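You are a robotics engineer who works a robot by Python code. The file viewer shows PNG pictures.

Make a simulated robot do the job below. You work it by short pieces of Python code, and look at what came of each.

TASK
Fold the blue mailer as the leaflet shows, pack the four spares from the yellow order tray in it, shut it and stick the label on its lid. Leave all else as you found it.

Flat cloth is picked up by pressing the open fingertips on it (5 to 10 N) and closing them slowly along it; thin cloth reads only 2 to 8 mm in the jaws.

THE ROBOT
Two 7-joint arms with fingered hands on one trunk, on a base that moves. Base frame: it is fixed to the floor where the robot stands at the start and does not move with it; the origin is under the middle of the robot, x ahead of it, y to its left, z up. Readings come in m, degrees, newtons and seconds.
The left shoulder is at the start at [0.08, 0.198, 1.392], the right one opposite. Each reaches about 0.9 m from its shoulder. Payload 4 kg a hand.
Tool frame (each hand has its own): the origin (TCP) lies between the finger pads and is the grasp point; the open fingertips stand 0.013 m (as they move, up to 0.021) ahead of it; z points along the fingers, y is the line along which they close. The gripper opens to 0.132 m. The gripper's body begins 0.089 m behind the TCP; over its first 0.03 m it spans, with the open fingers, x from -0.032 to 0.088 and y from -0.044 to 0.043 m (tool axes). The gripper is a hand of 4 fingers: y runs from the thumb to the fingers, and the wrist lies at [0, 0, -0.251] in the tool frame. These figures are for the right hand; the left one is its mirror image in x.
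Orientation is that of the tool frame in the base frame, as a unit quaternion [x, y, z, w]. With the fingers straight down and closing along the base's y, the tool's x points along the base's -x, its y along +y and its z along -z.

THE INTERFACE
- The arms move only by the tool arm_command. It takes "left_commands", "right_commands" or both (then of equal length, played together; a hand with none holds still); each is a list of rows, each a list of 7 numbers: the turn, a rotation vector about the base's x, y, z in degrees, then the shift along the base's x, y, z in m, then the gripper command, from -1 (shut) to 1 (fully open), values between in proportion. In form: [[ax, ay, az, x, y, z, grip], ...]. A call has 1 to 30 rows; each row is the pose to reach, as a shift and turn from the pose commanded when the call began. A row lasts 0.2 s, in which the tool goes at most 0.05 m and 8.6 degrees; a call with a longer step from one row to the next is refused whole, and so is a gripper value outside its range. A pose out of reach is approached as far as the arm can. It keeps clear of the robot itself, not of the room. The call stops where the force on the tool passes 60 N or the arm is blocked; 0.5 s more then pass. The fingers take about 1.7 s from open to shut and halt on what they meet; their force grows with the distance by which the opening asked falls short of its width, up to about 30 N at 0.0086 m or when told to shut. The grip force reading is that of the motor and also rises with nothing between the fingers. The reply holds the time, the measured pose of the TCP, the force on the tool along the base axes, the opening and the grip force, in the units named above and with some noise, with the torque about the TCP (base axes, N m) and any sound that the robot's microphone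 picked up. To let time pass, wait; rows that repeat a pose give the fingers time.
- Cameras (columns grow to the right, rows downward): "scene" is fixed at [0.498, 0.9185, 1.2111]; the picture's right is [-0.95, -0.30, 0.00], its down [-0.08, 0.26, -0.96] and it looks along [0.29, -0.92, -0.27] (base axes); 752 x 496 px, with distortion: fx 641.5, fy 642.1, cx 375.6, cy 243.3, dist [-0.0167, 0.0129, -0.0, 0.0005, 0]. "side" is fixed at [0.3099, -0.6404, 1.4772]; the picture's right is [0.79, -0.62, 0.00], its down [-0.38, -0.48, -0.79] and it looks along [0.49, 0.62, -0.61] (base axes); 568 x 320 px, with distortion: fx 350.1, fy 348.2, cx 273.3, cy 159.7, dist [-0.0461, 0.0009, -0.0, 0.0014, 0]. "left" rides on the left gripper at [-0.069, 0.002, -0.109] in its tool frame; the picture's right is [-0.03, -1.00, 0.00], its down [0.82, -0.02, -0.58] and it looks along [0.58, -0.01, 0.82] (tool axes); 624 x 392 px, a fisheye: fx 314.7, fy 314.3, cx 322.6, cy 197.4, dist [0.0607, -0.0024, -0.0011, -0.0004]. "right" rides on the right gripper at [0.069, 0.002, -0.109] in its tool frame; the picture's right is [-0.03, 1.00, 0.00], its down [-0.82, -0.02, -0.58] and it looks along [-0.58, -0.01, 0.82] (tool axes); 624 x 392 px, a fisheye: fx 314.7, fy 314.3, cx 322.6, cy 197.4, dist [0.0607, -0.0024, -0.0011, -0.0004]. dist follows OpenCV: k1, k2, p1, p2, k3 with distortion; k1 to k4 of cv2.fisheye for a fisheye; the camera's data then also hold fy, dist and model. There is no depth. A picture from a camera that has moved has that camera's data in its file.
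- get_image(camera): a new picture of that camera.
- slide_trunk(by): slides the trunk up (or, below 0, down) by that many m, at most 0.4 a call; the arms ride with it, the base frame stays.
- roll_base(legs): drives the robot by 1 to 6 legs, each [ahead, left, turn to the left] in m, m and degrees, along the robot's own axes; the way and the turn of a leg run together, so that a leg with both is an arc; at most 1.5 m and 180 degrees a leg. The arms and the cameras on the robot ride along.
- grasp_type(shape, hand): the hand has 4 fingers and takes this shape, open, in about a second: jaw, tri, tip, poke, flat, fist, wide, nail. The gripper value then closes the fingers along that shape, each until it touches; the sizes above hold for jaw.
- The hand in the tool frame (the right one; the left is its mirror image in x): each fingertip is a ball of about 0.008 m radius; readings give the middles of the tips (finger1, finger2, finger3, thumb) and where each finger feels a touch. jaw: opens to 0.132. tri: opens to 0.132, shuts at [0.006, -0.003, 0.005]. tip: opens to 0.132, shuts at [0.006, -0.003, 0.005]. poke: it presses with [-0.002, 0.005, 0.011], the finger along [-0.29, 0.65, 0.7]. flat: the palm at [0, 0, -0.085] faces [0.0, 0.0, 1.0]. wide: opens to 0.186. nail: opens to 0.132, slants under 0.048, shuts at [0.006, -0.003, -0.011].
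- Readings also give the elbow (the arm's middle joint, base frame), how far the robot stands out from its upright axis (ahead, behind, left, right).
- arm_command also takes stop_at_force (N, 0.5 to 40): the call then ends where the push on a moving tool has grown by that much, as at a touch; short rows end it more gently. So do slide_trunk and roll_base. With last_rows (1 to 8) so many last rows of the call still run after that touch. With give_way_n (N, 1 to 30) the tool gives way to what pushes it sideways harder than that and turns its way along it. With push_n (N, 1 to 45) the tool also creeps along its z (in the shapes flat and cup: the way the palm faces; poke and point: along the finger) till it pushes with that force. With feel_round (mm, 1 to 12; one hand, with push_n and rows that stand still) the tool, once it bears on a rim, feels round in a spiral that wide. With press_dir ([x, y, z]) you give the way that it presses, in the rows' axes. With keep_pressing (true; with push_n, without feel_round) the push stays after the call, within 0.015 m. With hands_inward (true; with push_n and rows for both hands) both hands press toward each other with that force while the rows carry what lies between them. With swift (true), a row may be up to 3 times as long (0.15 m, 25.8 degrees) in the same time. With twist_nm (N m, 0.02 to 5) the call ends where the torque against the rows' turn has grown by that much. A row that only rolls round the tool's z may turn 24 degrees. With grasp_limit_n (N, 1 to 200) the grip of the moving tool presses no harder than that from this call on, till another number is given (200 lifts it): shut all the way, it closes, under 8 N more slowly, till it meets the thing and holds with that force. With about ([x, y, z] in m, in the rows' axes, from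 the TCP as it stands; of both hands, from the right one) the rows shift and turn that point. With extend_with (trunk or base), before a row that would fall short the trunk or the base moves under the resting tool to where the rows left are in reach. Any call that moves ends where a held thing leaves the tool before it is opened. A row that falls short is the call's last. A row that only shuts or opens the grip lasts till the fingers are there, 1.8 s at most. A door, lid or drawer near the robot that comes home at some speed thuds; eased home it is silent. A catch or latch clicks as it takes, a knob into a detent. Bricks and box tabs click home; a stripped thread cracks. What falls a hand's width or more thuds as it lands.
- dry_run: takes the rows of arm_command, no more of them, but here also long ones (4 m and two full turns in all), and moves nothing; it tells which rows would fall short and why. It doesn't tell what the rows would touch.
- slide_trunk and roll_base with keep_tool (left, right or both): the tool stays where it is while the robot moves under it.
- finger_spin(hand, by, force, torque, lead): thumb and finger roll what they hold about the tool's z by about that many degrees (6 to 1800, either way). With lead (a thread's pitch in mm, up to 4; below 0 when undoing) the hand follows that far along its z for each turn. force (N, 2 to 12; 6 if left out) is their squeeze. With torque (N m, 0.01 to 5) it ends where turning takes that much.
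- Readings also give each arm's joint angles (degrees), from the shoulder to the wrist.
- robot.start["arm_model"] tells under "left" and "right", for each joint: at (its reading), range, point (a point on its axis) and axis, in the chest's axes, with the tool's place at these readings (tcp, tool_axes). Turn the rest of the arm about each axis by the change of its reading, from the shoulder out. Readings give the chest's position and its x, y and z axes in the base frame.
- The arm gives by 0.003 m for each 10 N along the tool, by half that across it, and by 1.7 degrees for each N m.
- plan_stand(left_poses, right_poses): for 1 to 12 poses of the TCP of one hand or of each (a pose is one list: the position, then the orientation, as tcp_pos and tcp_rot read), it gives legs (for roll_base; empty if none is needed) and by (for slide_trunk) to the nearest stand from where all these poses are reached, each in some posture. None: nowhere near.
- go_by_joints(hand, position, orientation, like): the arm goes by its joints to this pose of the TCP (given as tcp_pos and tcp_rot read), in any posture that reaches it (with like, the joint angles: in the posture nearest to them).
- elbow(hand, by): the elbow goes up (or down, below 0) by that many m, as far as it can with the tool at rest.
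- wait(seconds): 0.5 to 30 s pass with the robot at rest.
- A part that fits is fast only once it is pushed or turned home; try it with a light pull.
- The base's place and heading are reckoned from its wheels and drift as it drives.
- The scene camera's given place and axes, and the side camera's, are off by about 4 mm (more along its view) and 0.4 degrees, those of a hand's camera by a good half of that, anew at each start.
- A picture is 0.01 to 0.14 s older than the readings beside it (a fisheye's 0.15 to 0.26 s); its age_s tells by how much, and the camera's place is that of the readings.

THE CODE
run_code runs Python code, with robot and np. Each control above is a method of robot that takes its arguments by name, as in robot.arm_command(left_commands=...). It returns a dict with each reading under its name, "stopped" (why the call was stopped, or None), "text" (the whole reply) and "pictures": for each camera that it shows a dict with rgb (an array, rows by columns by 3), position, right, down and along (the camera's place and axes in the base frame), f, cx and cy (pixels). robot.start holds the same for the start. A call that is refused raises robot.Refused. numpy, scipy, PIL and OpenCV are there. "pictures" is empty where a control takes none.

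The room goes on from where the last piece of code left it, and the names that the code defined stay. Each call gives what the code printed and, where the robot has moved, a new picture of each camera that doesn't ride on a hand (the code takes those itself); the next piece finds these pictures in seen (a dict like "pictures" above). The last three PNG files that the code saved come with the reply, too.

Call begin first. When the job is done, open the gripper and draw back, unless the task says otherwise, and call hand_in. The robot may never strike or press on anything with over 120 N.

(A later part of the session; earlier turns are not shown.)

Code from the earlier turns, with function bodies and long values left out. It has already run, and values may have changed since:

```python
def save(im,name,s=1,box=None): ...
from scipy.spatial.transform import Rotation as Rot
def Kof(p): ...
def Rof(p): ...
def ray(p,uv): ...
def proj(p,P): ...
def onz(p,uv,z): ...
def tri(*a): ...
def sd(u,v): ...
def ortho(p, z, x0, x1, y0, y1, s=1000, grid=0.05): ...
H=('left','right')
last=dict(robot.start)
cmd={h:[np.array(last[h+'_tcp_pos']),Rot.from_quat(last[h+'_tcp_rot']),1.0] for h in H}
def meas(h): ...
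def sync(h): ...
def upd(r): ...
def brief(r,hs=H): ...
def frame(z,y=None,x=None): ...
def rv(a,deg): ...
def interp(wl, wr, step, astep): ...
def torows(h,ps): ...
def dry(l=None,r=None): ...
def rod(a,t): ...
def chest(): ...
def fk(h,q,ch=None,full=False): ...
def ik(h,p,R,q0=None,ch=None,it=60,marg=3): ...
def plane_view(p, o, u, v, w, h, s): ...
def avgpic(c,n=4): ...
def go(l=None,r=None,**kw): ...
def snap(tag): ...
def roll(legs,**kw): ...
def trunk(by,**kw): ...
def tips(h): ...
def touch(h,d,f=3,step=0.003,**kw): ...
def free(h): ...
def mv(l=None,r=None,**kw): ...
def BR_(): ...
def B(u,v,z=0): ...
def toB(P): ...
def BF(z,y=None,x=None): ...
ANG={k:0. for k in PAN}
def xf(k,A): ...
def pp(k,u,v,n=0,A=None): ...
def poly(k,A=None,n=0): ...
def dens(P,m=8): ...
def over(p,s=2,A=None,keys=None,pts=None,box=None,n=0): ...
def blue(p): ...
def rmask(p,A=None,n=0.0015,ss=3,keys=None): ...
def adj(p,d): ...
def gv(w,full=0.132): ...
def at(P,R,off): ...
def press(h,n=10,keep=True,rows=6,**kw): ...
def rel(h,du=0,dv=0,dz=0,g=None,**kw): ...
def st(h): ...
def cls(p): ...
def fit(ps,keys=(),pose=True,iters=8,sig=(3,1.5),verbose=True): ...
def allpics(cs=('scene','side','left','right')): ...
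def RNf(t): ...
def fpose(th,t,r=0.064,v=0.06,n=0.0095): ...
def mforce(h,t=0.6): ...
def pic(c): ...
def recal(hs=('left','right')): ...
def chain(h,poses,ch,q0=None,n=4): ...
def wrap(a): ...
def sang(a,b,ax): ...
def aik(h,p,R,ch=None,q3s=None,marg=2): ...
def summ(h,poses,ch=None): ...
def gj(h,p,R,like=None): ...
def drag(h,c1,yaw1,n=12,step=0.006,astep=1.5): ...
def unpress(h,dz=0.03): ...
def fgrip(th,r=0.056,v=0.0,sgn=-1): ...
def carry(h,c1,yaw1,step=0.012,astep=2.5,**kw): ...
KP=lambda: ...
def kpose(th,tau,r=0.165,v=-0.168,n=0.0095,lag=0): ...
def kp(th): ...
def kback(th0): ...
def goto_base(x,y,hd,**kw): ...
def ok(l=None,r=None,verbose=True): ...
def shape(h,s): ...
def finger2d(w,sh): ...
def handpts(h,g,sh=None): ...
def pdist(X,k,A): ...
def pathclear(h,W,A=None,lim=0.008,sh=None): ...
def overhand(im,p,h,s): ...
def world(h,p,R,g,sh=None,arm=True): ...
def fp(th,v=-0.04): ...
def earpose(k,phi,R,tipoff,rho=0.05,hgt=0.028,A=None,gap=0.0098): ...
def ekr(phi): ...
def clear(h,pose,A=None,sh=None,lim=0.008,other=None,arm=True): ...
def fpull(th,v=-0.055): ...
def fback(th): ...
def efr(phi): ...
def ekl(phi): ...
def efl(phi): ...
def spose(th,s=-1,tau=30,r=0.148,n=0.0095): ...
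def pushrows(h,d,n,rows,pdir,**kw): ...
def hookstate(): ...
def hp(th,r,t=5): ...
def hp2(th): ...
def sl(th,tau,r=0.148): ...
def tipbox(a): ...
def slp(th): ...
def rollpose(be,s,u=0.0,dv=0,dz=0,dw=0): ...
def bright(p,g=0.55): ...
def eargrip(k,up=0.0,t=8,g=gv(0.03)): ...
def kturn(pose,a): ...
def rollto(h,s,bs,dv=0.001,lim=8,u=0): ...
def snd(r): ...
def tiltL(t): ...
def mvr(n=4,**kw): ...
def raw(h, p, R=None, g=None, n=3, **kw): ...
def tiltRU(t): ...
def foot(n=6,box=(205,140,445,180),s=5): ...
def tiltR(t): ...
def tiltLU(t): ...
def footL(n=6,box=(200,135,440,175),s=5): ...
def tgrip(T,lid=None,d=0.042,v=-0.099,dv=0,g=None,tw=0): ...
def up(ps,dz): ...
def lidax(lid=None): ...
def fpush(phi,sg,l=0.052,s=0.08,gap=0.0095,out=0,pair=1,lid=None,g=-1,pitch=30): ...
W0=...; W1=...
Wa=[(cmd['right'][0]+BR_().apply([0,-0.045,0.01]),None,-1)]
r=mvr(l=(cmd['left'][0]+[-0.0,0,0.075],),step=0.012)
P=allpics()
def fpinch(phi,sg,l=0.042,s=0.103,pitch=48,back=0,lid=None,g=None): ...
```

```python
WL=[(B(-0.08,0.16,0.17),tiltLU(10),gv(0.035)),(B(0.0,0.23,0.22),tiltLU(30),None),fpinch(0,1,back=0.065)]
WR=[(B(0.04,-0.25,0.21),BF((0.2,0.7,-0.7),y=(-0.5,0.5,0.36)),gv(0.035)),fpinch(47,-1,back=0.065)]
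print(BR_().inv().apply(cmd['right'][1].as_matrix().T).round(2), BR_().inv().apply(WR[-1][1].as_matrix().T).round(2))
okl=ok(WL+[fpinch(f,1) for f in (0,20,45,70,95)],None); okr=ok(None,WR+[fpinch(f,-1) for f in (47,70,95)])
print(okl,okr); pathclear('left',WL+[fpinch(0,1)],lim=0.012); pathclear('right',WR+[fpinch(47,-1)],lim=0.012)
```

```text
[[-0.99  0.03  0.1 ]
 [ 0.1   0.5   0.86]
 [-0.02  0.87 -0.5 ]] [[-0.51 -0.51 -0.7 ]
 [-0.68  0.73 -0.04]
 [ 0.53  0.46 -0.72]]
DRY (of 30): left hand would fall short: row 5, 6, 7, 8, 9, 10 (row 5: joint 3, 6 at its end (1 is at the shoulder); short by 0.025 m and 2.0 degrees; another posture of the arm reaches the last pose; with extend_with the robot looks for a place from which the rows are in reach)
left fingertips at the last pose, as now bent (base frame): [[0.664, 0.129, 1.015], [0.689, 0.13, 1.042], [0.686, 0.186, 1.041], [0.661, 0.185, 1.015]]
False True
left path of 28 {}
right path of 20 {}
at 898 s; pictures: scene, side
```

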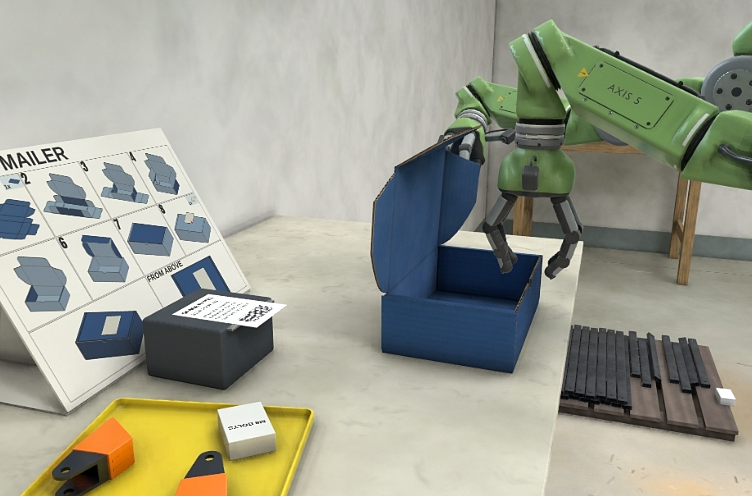

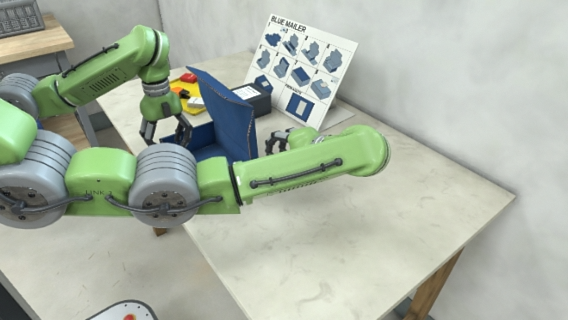

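```python
Ra=fpinch(45,1,pitch=60)[1]; Rb=fpinch(25,1,pitch=50)[1]
WL=[(B(-0.06,0.12,0.14),Ra,gv(0.035)),(B(0.0,0.21,0.19),Rb,None),(B(0.05,0.235,0.225),fpinch(10,1)[1],None),fpinch(0,1,back=0.065)]
okl=ok(WL+[fpinch(f,1) for f in (0,20,45,70,95)],None); print(okl); pc=pathclear('left',WL+[fpinch(0,1)],lim=0.012)
if okl and all(v[0]>4 for v in pc.values()):
    go(r=WR,step=0.015,astep=5); go(l=WL,step=0.015,astep=5)
    P=allpics(); fit([P['right'],P['left']],['lid','fR','T','fL'])
    save(over(bright(P['left']),2),'a'); save(over(bright(P['right']),2),'b')
```

```text
True
left path of 31 {}
t=902.0 stop=None
  right p=[0.639, -0.1323, 1.078] F=[0.2, -0.7, 0.1] w=0.0348 gf=0.0
  # right joints allow a turn about the tool's z of: [90.0, -100.0]
  # stops so far: 1
t=905.6 stop=stopped in row 14 (left hand): the arm was blocked (arm near the robot's body); the commanded pose is now the measured one
  left p=[0.5803, 0.1701, 0.9915] F=[-0.5, -0.5, -0.1] w=0.0350 gf=0.0
  # left joints allow a turn about the tool's z of: [100.0, -280.0]
  # stops so far: 2
  # stopped in row 14 (left hand): the arm was blocked (arm near the robot's body); the commanded pose is now the measured one
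fit {'x': 0.6341, 'y': 0.047, 'yaw': -3.3978, 'lid': 2.817, 'fR': 43.8089, 'T': 56.0711, 'fL': -2.1794} cost 399.8
at 906 s; pictures: scene, side, a.png, b.png
```

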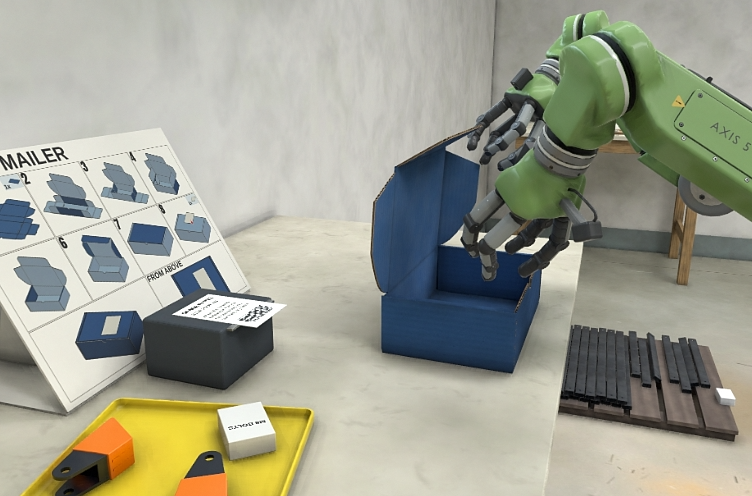

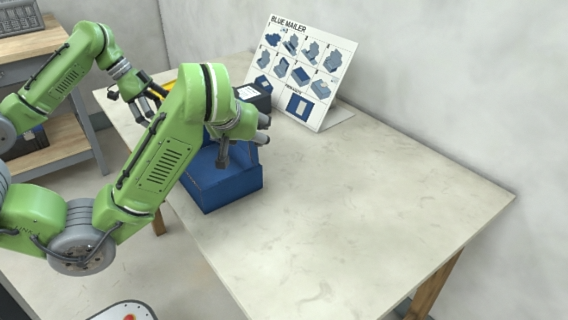

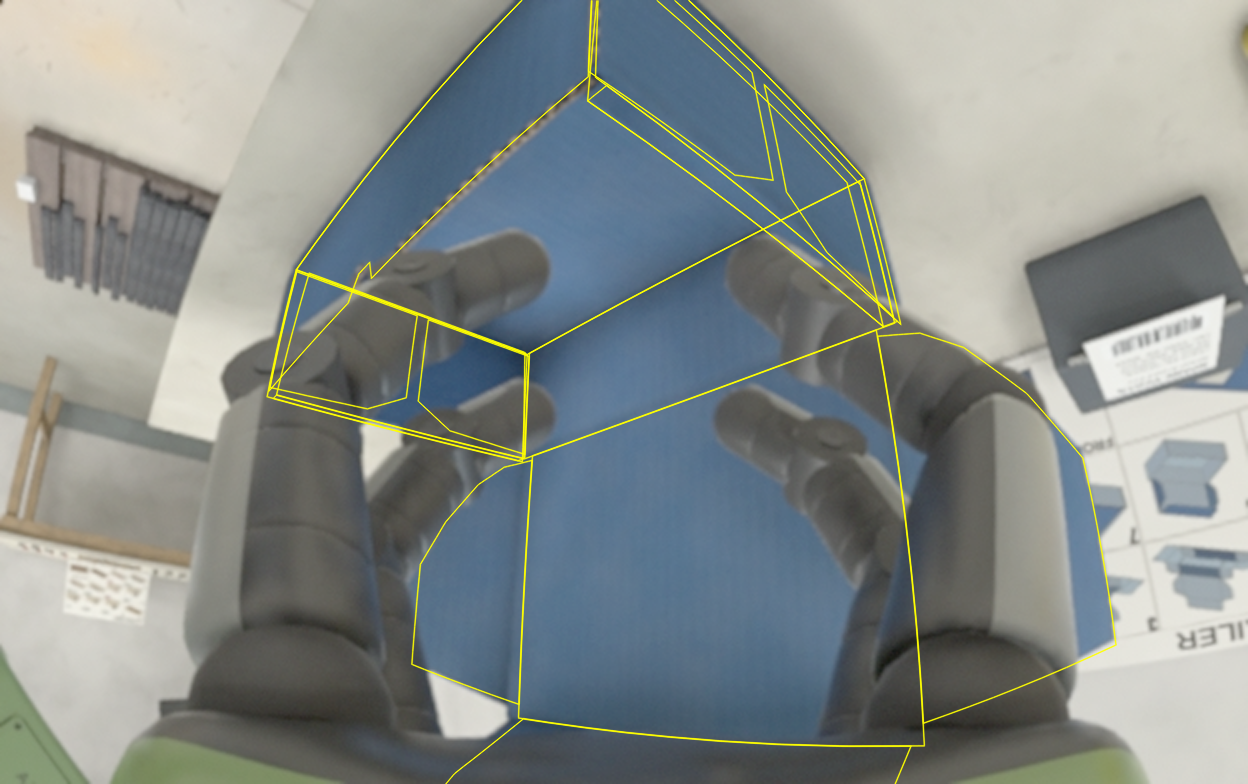

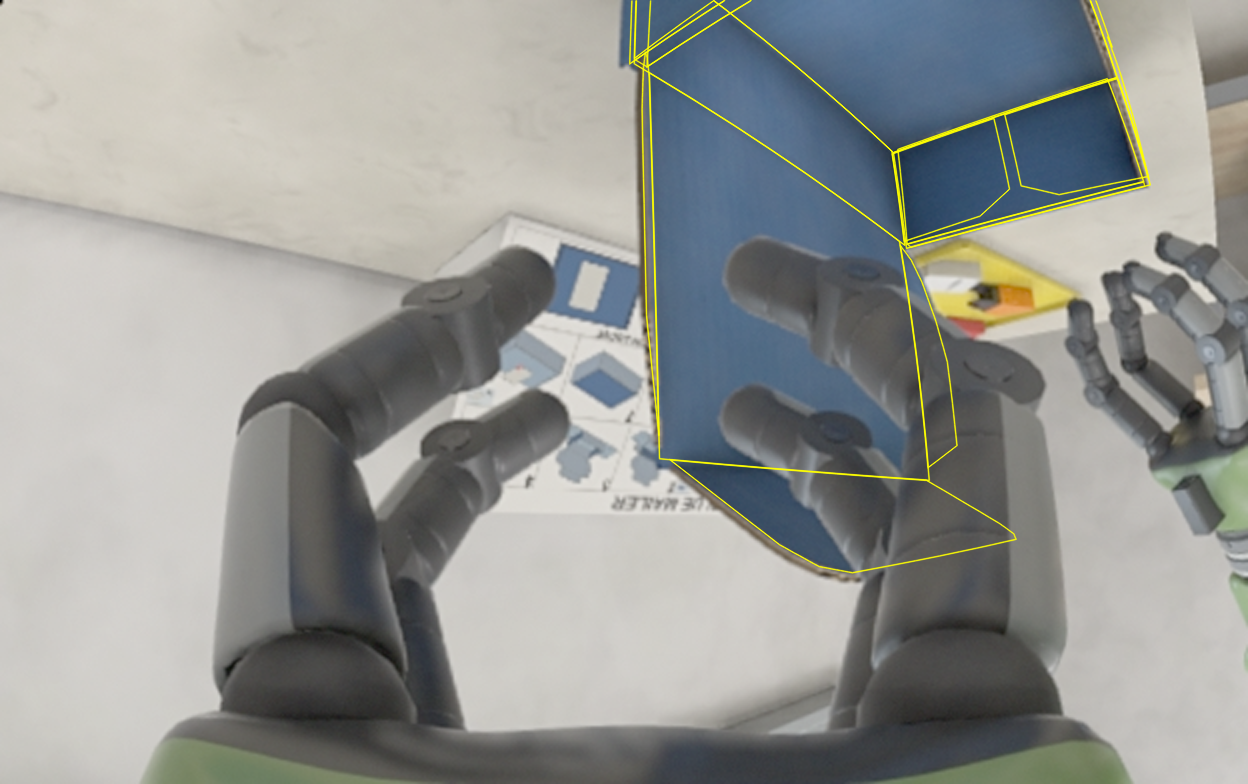

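```python
r=robot.wait(seconds=0.5); upd(r)
for h in H: print(h,last[h+'_joint angles'],last[h+'_elbow'],last[h+'_tcp_pos'])
print(last['chest position'],last['robot x, y, heading'])
for h in H: print([ (j['range']) for j in robot.start['arm_model'][h]['joints']] if 'joints' in robot.start['arm_model'][h] else robot.start['arm_model'][h])
save(pic('side'),'a',3,box=(0,0,330,320))
```

```text
left [4.4, -44.8, 68.2, 98.5, 65.8, -121.7, -92.6] [0.2054, 0.2457, 1.0743] [0.5805, 0.1704, 0.9912]
right [18.4, -14.1, 44.5, 110.6, 91.8, -139.4, -73.2] [0.2937, -0.172, 1.0434] [0.6396, -0.1326, 1.0773]
[0.145, 0.0522, 1.3331] [0.1472, 0.0532, -0.5]
{'at': [-22.74, -30.45, 63.39, 83.17, 112.16, 156.98, -135.11], 'range': [[-107.0, 107.0], [-66.0, 124.0], [-26.0, 95.0], [2.0, 147.0], [-164.0, 164.0], [-164.0, 164.0], [-172.0, 172.0]], 'point': [[0.0784, 0.1981, 0.1002], [0.0785, 0.1981, 0.0001], [0.0002, 0.2309, -0.1447], [0.1124, 0.1839, -0.2659], [0.2079, 0.1439, -0.2552], [0.3796, 0.0719, -0.1637], [0.3797, 0.0718, -0.2337]], 'axis': [[-0.0011, 0.0004, 1.0], [-0.3866, -0.9223, -0.0001], [-0.3866, -0.9223, -0.0001], [-0.3866, -0.9223, -0.0001], [-0.8277, 0.3469, -0.4411], [-0.614, 0.6115, 0.4991], [-0.0012, 0.0005, 1.0]], 'slides': [False, False, False, False, False, False, False], 'tcp': [0.3799, 0.0717, -0.415], 'tool_axes': [[-1.0, 0.0002, -0.0012], [0.0002, 1.0, -0.0005], [0.0012, -0.0005, -1.0]]}
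{'at': [18.41, -41.6, 69.99, 87.58, 112.59, 156.5, 4.19], 'range': [[-107.0, 107.0], [-66.0, 124.0], [-26.0, 95.0], [2.0, 147.0], [-164.0, 164.0], [-164.0, 164.0], [-172.0, 172.0]], 'point': [[0.0784, -0.197, 0.1003], [0.0785, -0.197, 0.0003], [-0.0271, -0.1618, -0.1254], [0.0788, -0.1971, -0.2559], [0.1771, -0.2298, -0.2454], [0.354, -0.2887, -0.1544], [0.3541, -0.2887, -0.2244]], 'axis': [[0.0011, -0.0004, -1.0], [-0.3158, -0.9488, 0.0], [-0.3158, -0.9488, 0.0], [-0.3158, -0.9488, 0.0], [0.8526, -0.2837, 0.4389], [0.8644, 0.0629, -0.4989], [0.0016, -0.0003, -1.0]], 'slides': [False, False, False, False, False, False, False], 'tcp': [0.3544, -0.2888, -0.4057], 'tool_axes': [[-1.0, 0.0001, -0.0015], [0.0001, 1.0, -0.0003], [0.0016, -0.0003, -1.0]]}
at 906 s; pictures: scene, side, a.png
```

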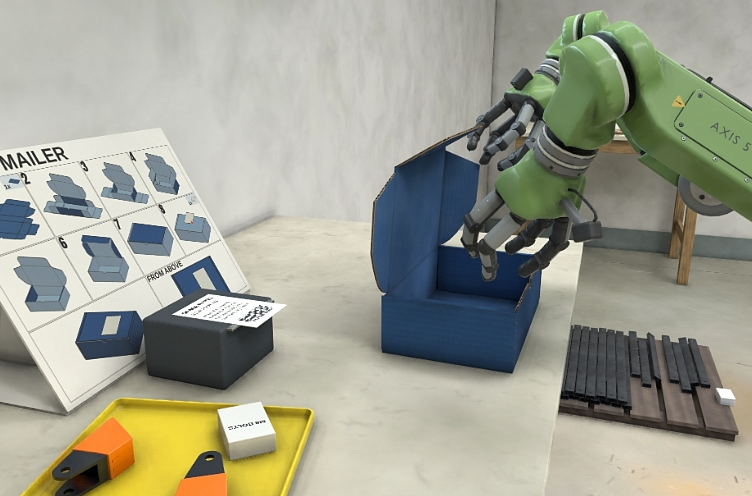

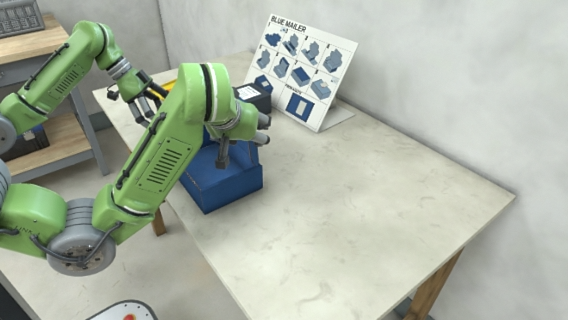

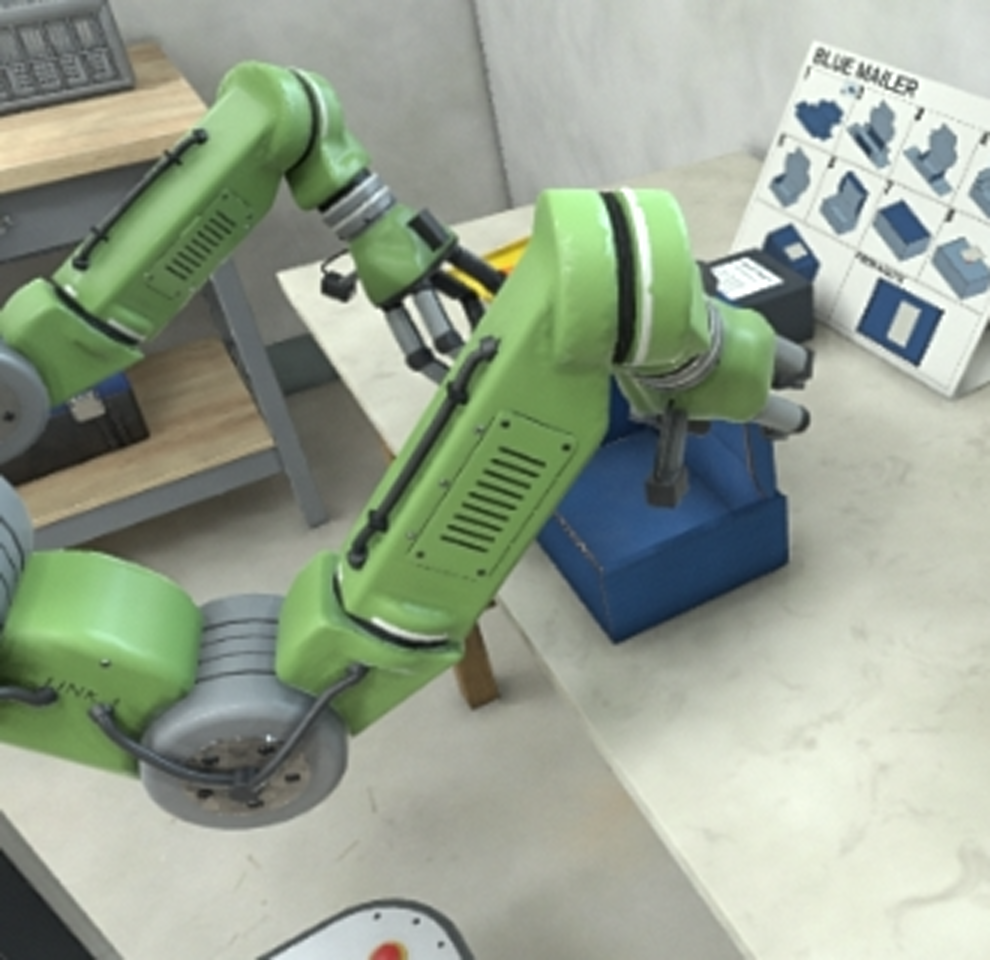

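```python
def wd(h,W,pr=True):
    c,C=chest(); sh=c+C@np.array([0.0784,0.198 if h=='left' else -0.197,0])
    out=interp(W if h=='left' else None,W if h=='right' else None,0.02,7)[h]
    D=np.array([p-R.apply([0,0,0.251])-sh for p,R,_ in out]); hz=np.linalg.norm(D[:,:2],axis=1); d3=np.linalg.norm(D,axis=1)
    if pr: print(h,'wrist horiz min %.3f end %.3f, dist max %.3f, dz %.2f..%.2f'%(hz.min(),hz[-1],d3.max(),D[:,2].min(),D[:,2].max()))
    return hz
sync('left')
r=mvr(l=(B(-0.02,0.17,0.17),None,None),step=0.01); brief(r,['left'])
r=roll([[-0.05,0,0]])
P=allpics(); fit([P['right'],P['left']],['lid','fR'])
WL=[(B(0.0,0.21,0.19),Rb,None),(B(0.05,0.235,0.225),fpinch(10,1)[1],None),fpinch(0,1,back=0.065)]
wd('left',WL+[fpinch(f,1) for f in (0,20,45,70,95)]); wd('right',[fpinch(45,-1,back=0.065)]+[fpinch(f,-1) for f in (45,70,95)])
print(ok(WL+[fpinch(f,1) for f in (0,20,45,70,95)],None)); pathclear('left',WL+[fpinch(0,1)],lim=0.012)
```

```text
t=909.2 stop=None
  left p=[0.6228, 0.219, 1.0208] F=[-0.6, 0.2, -0.3] w=0.0350 gf=0.0
  # left joints allow a turn about the tool's z of: [110.0, -50.0]
  # stops so far: 2
t=910.7 stop=None
  left p=[0.5703, 0.2191, 1.0231] F=[0.3, -0.2, -0.2] w=0.0350 gf=0.1
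  right p=[0.5856, -0.1325, 1.0803] F=[-0.3, 1.2, -0.6] w=0.0348 gf=0.1
  # stops so far: 2
[0.0938, 0.0531, -0.4] [0.09, 0.051, 1.3305]
fit {'x': 0.6307, 'y': 0.0446, 'yaw': -3.9172, 'lid': 2.3674, 'fR': 46.1722} cost 243.0
left wrist horiz min 0.333 end 0.341, dist max 0.583, dz -0.12..-0.06
right wrist horiz min 0.314 end 0.333, dist max 0.391, dz -0.12..-0.07
True
left path of 19 {}
at 911 s; pictures: scene, side
```

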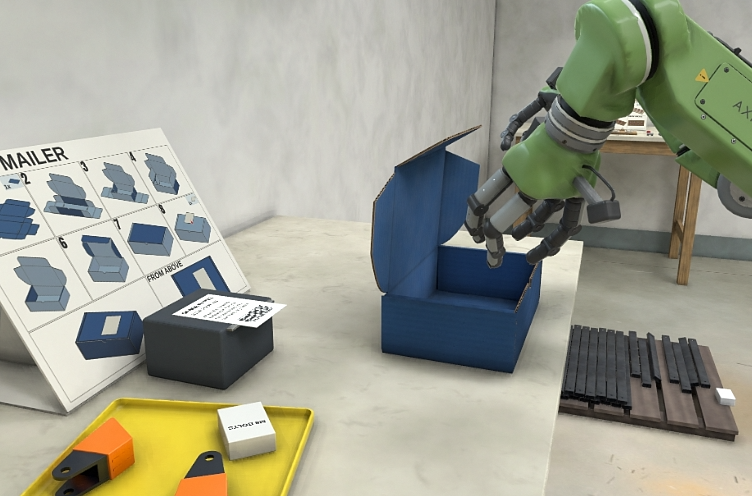

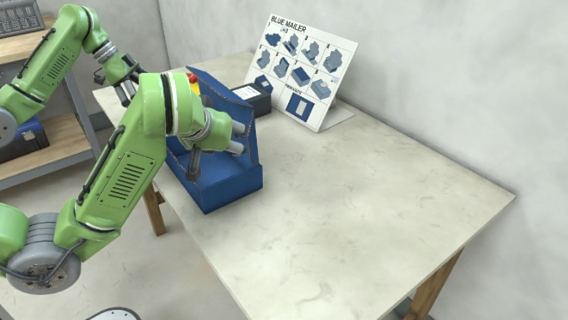

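```python
go(r=fpinch(45,-1,back=0.065),step=0.015,astep=5); go(l=WL,step=0.015,astep=5)
P=allpics(); fit([P['right'],P['left']],['lid','fR','fL'])
save(over(bright(P['left']),2),'a'); save(over(bright(P['right']),2),'b')
print(last['left_joint angles'],last['right_joint angles'])
```

```text
t=912.6 stop=None
  right p=[0.6371, -0.1361, 1.0771] F=[0.0, -0.7, 0.2] w=0.0348 gf=0.1
  # right joints allow a turn about the tool's z of: [270.0, -110.0]
  # stops so far: 2
t=916.0 stop=None
  left p=[0.7246, 0.2444, 1.0804] F=[1.5, 1.0, -0.6] w=0.0350 gf=0.0
  # left joints allow a turn about the tool's z of: [60.0, -310.0]
  # stops so far: 2
fit {'x': 0.6345, 'y': 0.0462, 'yaw': -3.3424, 'lid': 2.5099, 'fR': 47.1677, 'fL': 0.2841} cost 985.0
[16.9, 37.1, 46.1, 24.2, 108.3, -152.5, -120.6] [16.6, -5.9, 43.6, 101.3, 88.3, -136.3, -76.1]
at 916 s; pictures: scene, side, a.png, b.png
```

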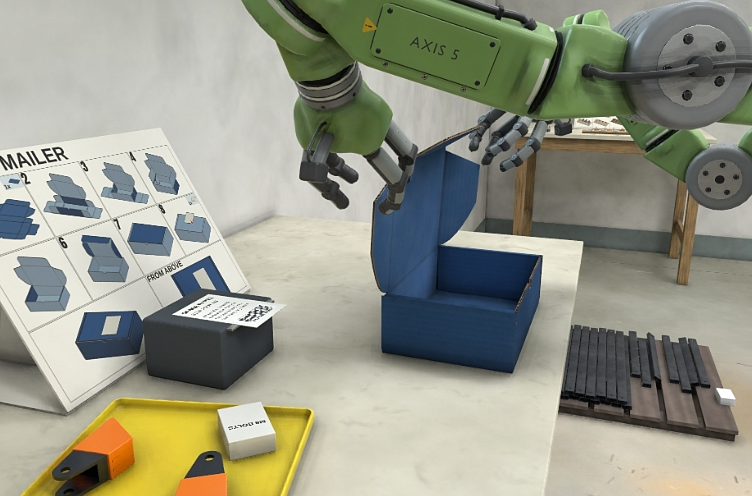

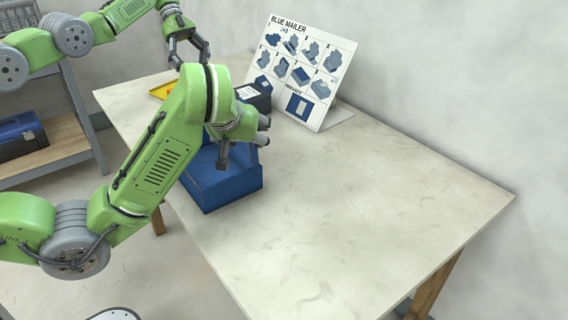

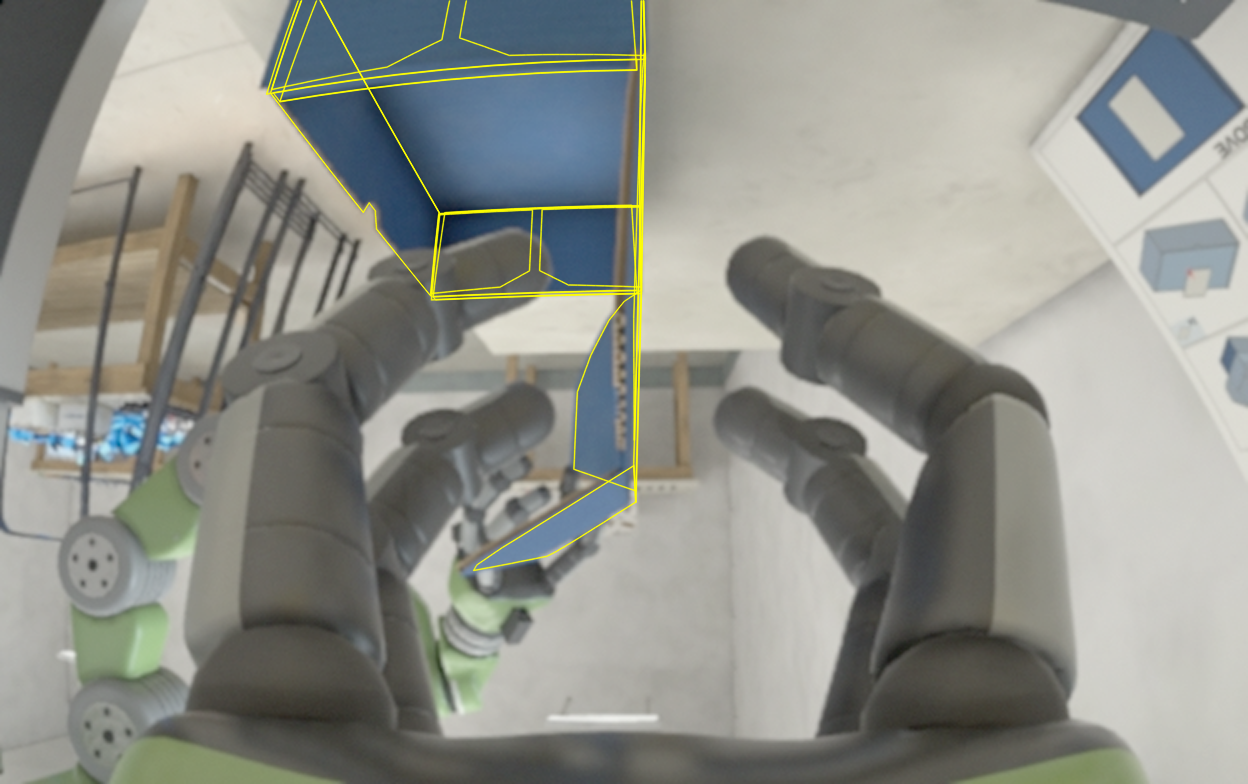

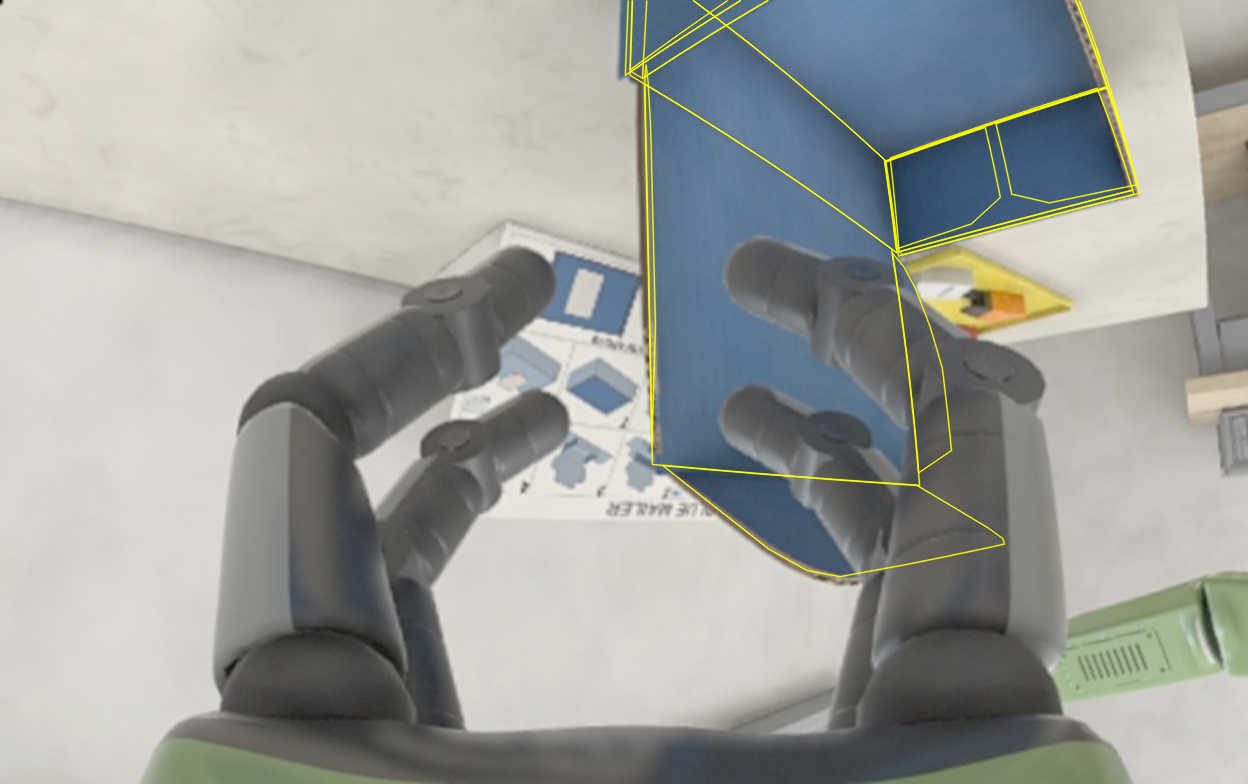

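```python
ANG['lid']=3.3
go(l=fpinch(2,1),r=fpinch(46,-1),step=0.008,quiet=True)
r=mvr(l=(None,None,-1),r=(None,None,-1),grasp_limit_n=22); r=robot.wait(seconds=0.7); upd(r); brief(r)
def both(fl,fr,lid=None,dz=0,**kw):
    r=mvr(l=up(fpinch(fl,1,lid=lid),dz),r=up(fpinch(fr,-1,lid=lid),dz),step=0.005,astep=3)
    print(fl,fr,lid,snd(r),last['left_force'],last['right_force'],last['left_grip_width'],last['right_grip_width'])
    return max(np.linalg.norm(last['left_force']),np.linalg.norm(last['right_force']))<12 and not r['stopped']
for fl,fr in ((15,46),(30,46),(46,46),(60,60),(75,75),(92,92)):
    if not both(fl,fr,dz=-0.002): break
ANG.update(fL=fl,fR=fr)
P=allpics(); save(over(bright(P['left']),2),'a'); save(over(bright(P['right']),2),'b'); save(P['scene'],'c',3,box=(300,60,600,380))
```

```text
t=921.3 stop=None
  left p=[0.7212, 0.2022, 1.0345] F=[0.2, -1.1, -0.1] w=0.0007 gf=22.2
  right p=[0.6699, -0.1049, 1.0309] F=[-0.7, 1.9, 0.9] w=0.0008 gf=22.1
  # left_mean force: [0.02, -0.95, -0.13]
  # left_touch: [[-0.0181, 0.0017, 0.004], [0.0175, 0.0018, 0.0052], [0.0181, -0.0009, 0.0035], [-0.0178, -0.0006, 0.0034]]
  # right_mean force: [0.55, 0.74, 0.45]
  # right_touch: [[0.018, 0.0, 0.0051], [-0.0176, 0.0012, 0.0052], [-0.0184, -0.002, 0.0042], [0.0188, -0.0017, 0.0041]]
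  # stops so far: 2
15 46 None [] [0.6, 0.4, 2.9] [-0.9, 0.1, 1.2] 0.0008 0.0008
30 46 None [] [0.3, -0.2, 2.5] [-0.3, 1.2, -1.1] 0.0008 0.0008
46 46 None [] [0.3, 3.1, 3.5] [0.1, -1.6, 0.1] 0.0008 0.001
60 60 None [] [-0.3, 3.9, 1.7] [0.3, -4.4, 0.3] 0.0011 0.0012
75 75 None [] [-0.2, 5.0, 2.3] [-0.5, -4.8, 0.4] 0.0011 0.0015
92 92 None [] [0.7, 5.0, 2.8] [1.1, -5.2, 0.3] 0.0012 0.0016
at 930 s; pictures: scene, side, a.png, b.png, c.png
```

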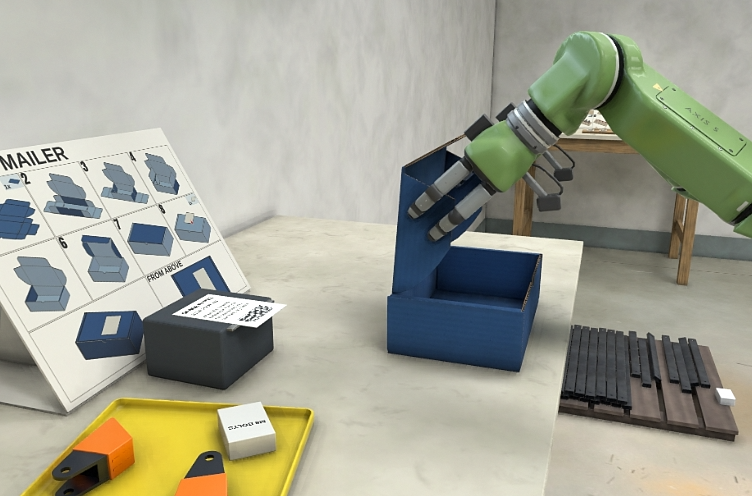

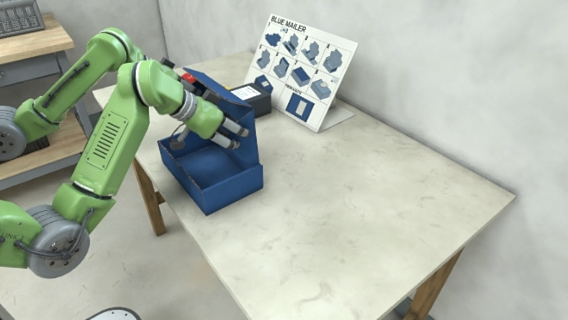

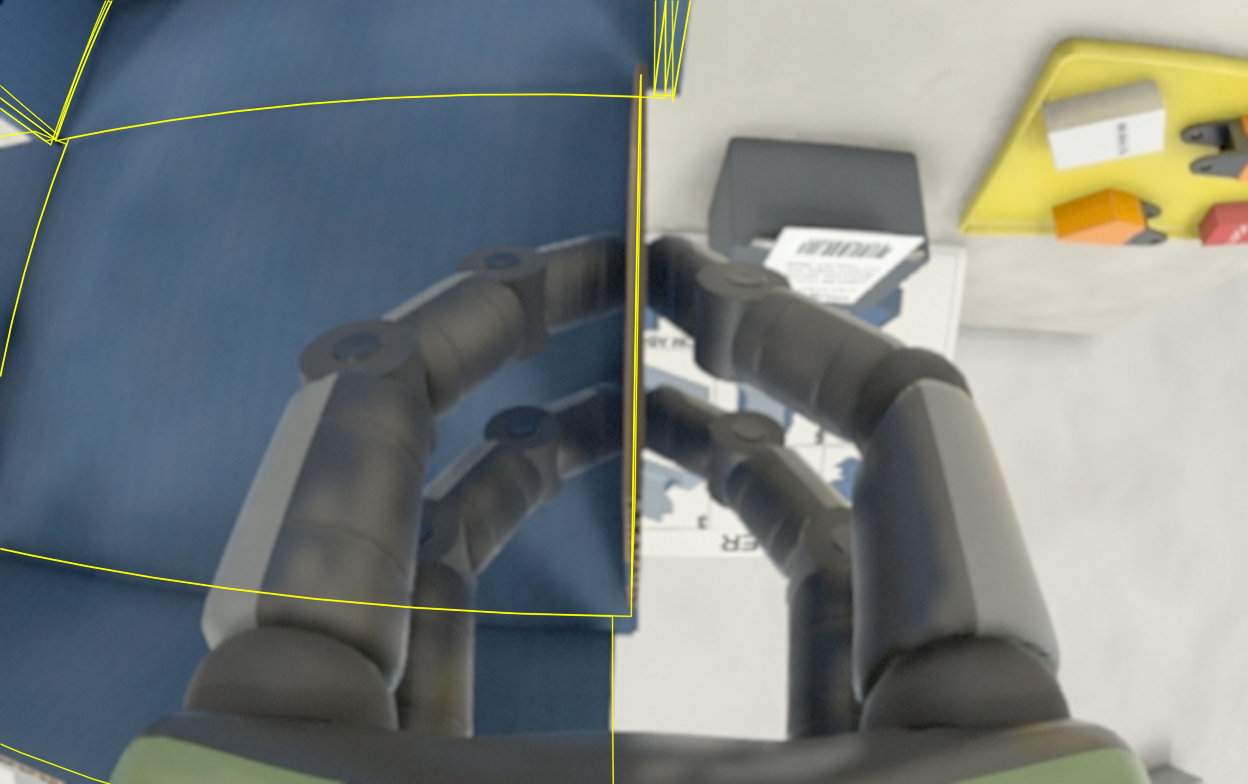

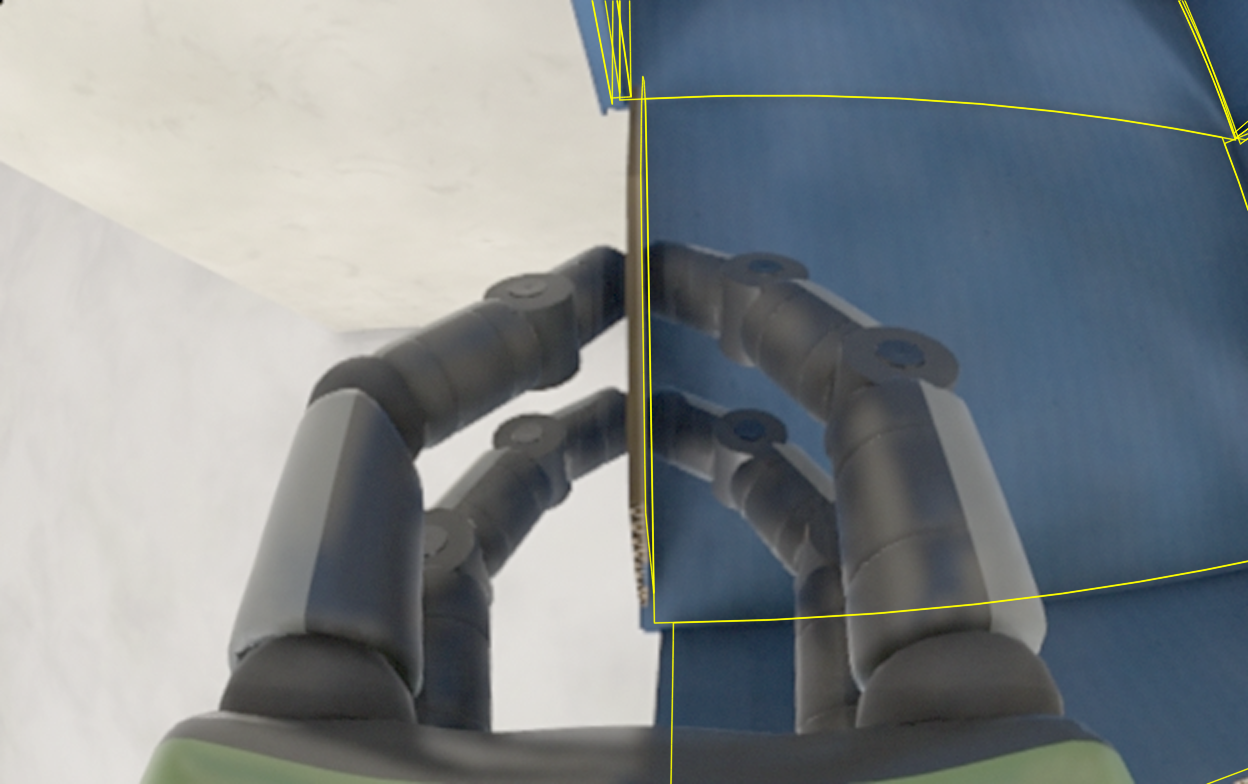

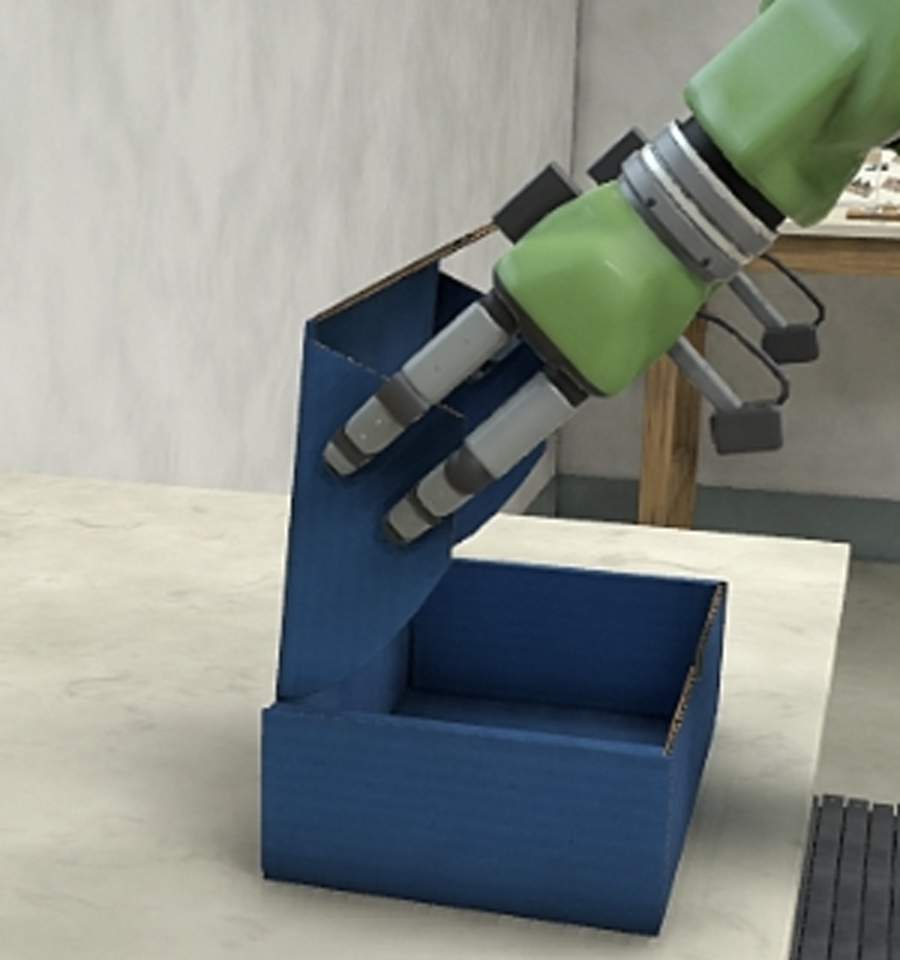

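```python
for f in (78,64): both(f,f,dz=-0.001)
r=mvr(l=(None,None,gv(0.035))); r=robot.wait(seconds=0.6); upd(r); print(snd(r),last['right_force'])
r=mvr(l=fpinch(64,1,back=0.06),step=0.01); sync('left')
ANG.update(fL=60,fR=64); P=allpics(); fit([P['right'],P['left']],['lid','fL'])
def pitchL(t,yaw=0): 
    a=np.radians(t); return BR_()*rv('z',yaw)*frame((np.sin(a),0,-np.cos(a)),y=(0,-1,0))
WL=[(B(-0.035,0.15,0.19),pitchL(30,-15),-1),(B(-0.04,0.06,0.13),pitchL(15),-1),(B(-0.025,0.05,0.035),pitchL(12),-1)]
wd('left',WL); pathclear('left',WL,lim=0.012); print(ok(WL,None))
print(ok(None,[fpinch(64,-1,lid=a) for a in (0,-15,-32)]))
save(over(bright(P['left']),2),'a'); save(over(bright(P['right']),2),'b')
```

```text
78 78 None [] [-0.1, 4.0, 1.0] [-0.4, -3.4, 0.1] 0.0012 0.0019
64 64 None [] [-0.2, 2.6, 0.5] [0.4, -2.1, 0.4] 0.0013 0.002
[] [-0.7, -0.2, 0.2]
fit {'x': 0.6341, 'y': 0.044, 'yaw': -2.3043, 'lid': 4.057, 'fL': 58.3527} cost 411.9
left wrist horiz min 0.308 end 0.413, dist max 0.459, dz -0.20..-0.07
left path of 19 {'tip-1/fL': (6, 1)}
True
True
at 937 s; pictures: scene, side, a.png, b.png
```

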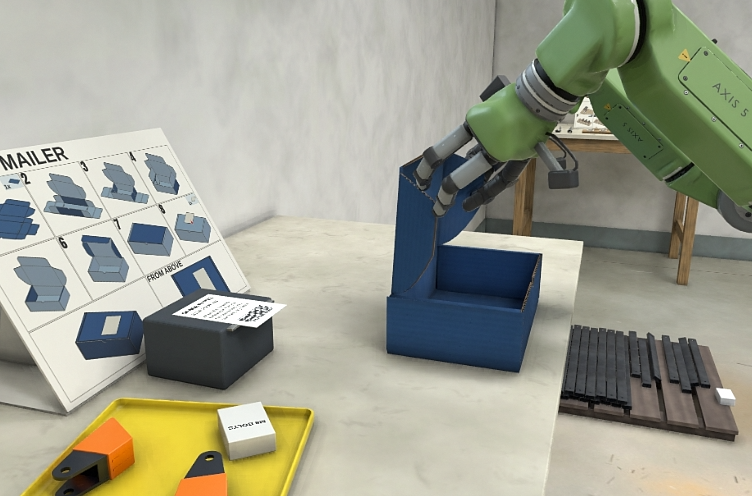

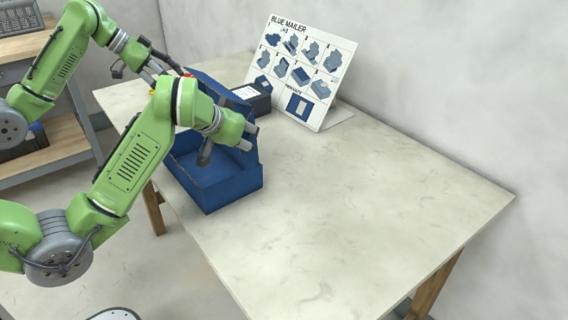

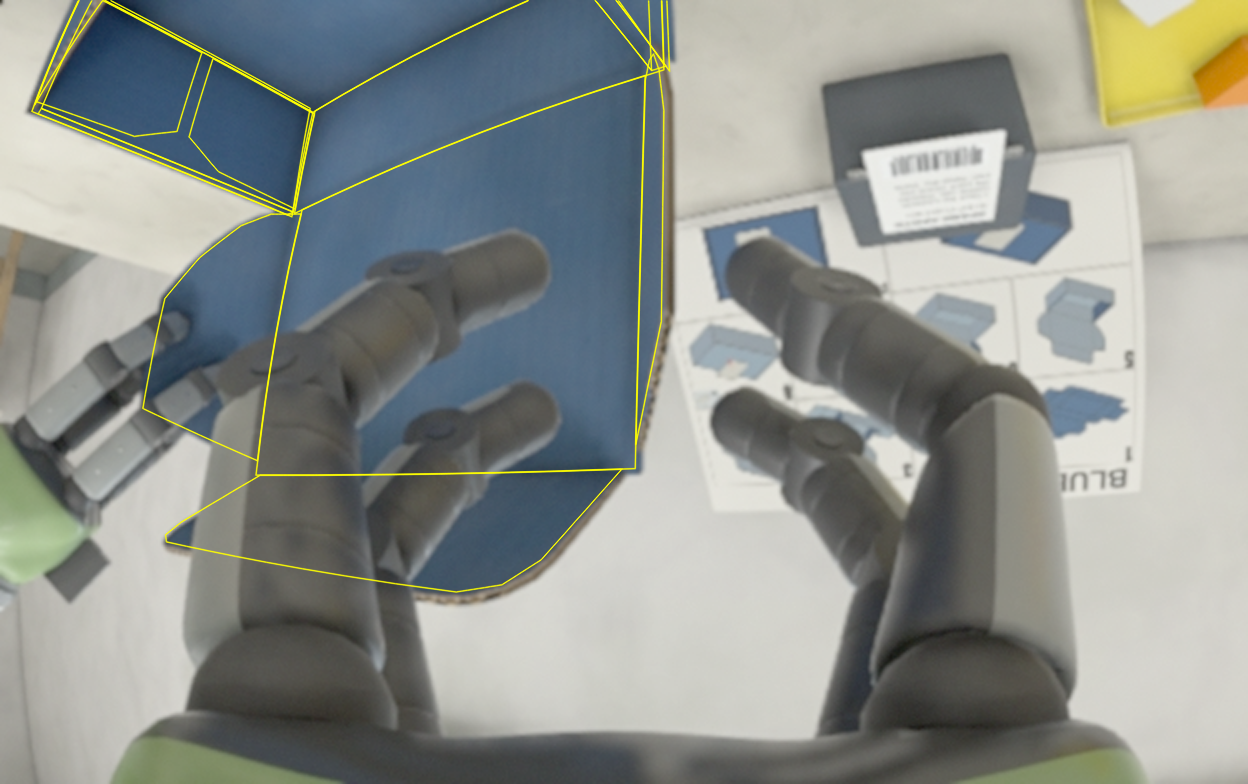

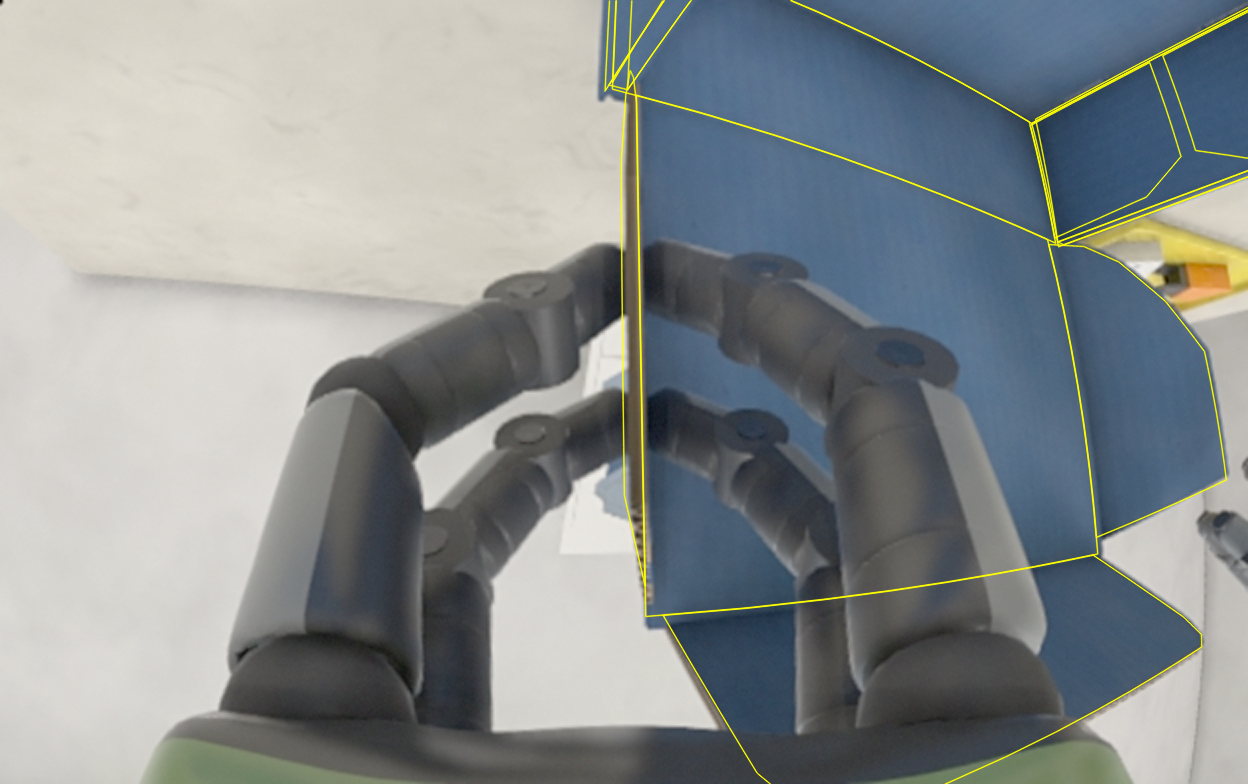

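```python
WL[0]=(B(-0.045,0.16,0.195),pitchL(30,-15),-1)
go(l=WL,step=0.012,astep=5,quiet=True)
r=touch('left',[0,0,-0.025],f=4,step=0.002); print(toB(meas('left')[0]))
r=raw('left',cmd['left'][0]+[0,0,-0.005],n=2); print(last['left_force'])
def aboutlid(ps,da):
    o,es,en,V=lidax(); Q=Rot.from_rotvec(-V*np.radians(da)) if 'Rot' in globals() else None
    return (o+Q.apply(ps[0]-o),Q*ps[1],None)
from scipy.spatial.transform import Rotation as Rot
ps0=tuple(cmd['right']); print(toB(ps0[0]),toB(aboutlid(ps0,-20)[0]))
for da in (-8,-16,-24,-30,-20,-14):
    r=mvr(r=aboutlid(ps0,da),step=0.005,astep=3); print(da,snd(r),last['right_force'],last['left_force'])
    if np.linalg.norm(last['right_force'])>12: break
r=mvr(r=(None,None,gv(0.035))); r=robot.wait(seconds=0.6); upd(r); sync('right')
r=mvr(r=(cmd['right'][0]-cmd['right'][1].apply([0,0,0.065]),),step=0.01); sync('right')
unpress('left',0.03)
go(l=(B(-0.04,0.06,0.15),pitchL(15),gv(0.06)),step=0.012,quiet=True)
ANG['lid']=-8; P=allpics(); fit([P['right'],P['left']],['lid','fL','fR','K'])
save(over(bright(P['right']),2),'b'); save(over(P['scene'],3,box=(300,60,600,380)),'c')
```

```text
t=945.3 stop=stopped in row 10 (left hand): the force on the tool changed by as much as was asked; the commanded pose now lies on the row's line, as far along as the tool got
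  left p=[0.6084, 0.0932, 0.8728] F=[-0.6, 0.3, -0.6] w=0.0000 gf=22.3
  # right_touch: [[0.0177, 0.0005, 0.0038], [-0.0189, 0.001, 0.0046], [-0.0185, -0.0016, 0.0055], [0.018, -0.0025, 0.0037]]
  # left joints allow a turn about the tool's z of: [140.0, -210.0]
  # stops so far: 2
  # stopped in row 10 (left hand): the force on the tool changed by as much as was asked; the commanded pose now lies on the row's line, as far along as the tool got
[-0.0276  0.0482  0.0228]
[-1.1, 1.6, 8.2]
[ 0.0351 -0.135   0.1805] [ 0.0731 -0.135   0.1908]
-8 [] [-0.8, 1.6, -4.5] [-0.5, 0.1, 8.9]
-16 [] [1.3, -1.7, -3.3] [-1.7, -1.2, 9.5]
-24 [] [1.8, -0.8, -3.9] [-2.3, 0.5, 9.7]
-30 [] [0.0, -0.5, -2.7] [-1.2, -0.4, 8.7]
-20 [] [1.3, -1.6, -4.8] [-1.1, -0.7, 10.4]
-14 [] [1.5, -1.0, -2.6] [-3.1, 0.2, 9.2]
fit {'x': 0.6325, 'y': 0.0443, 'yaw': -2.4645, 'lid': -4.5058, 'fL': 58.001, 'fR': 60.3359, 'K': 86.0854} cost 150.0
at 961 s; pictures: scene, side, b.png, c.png
```

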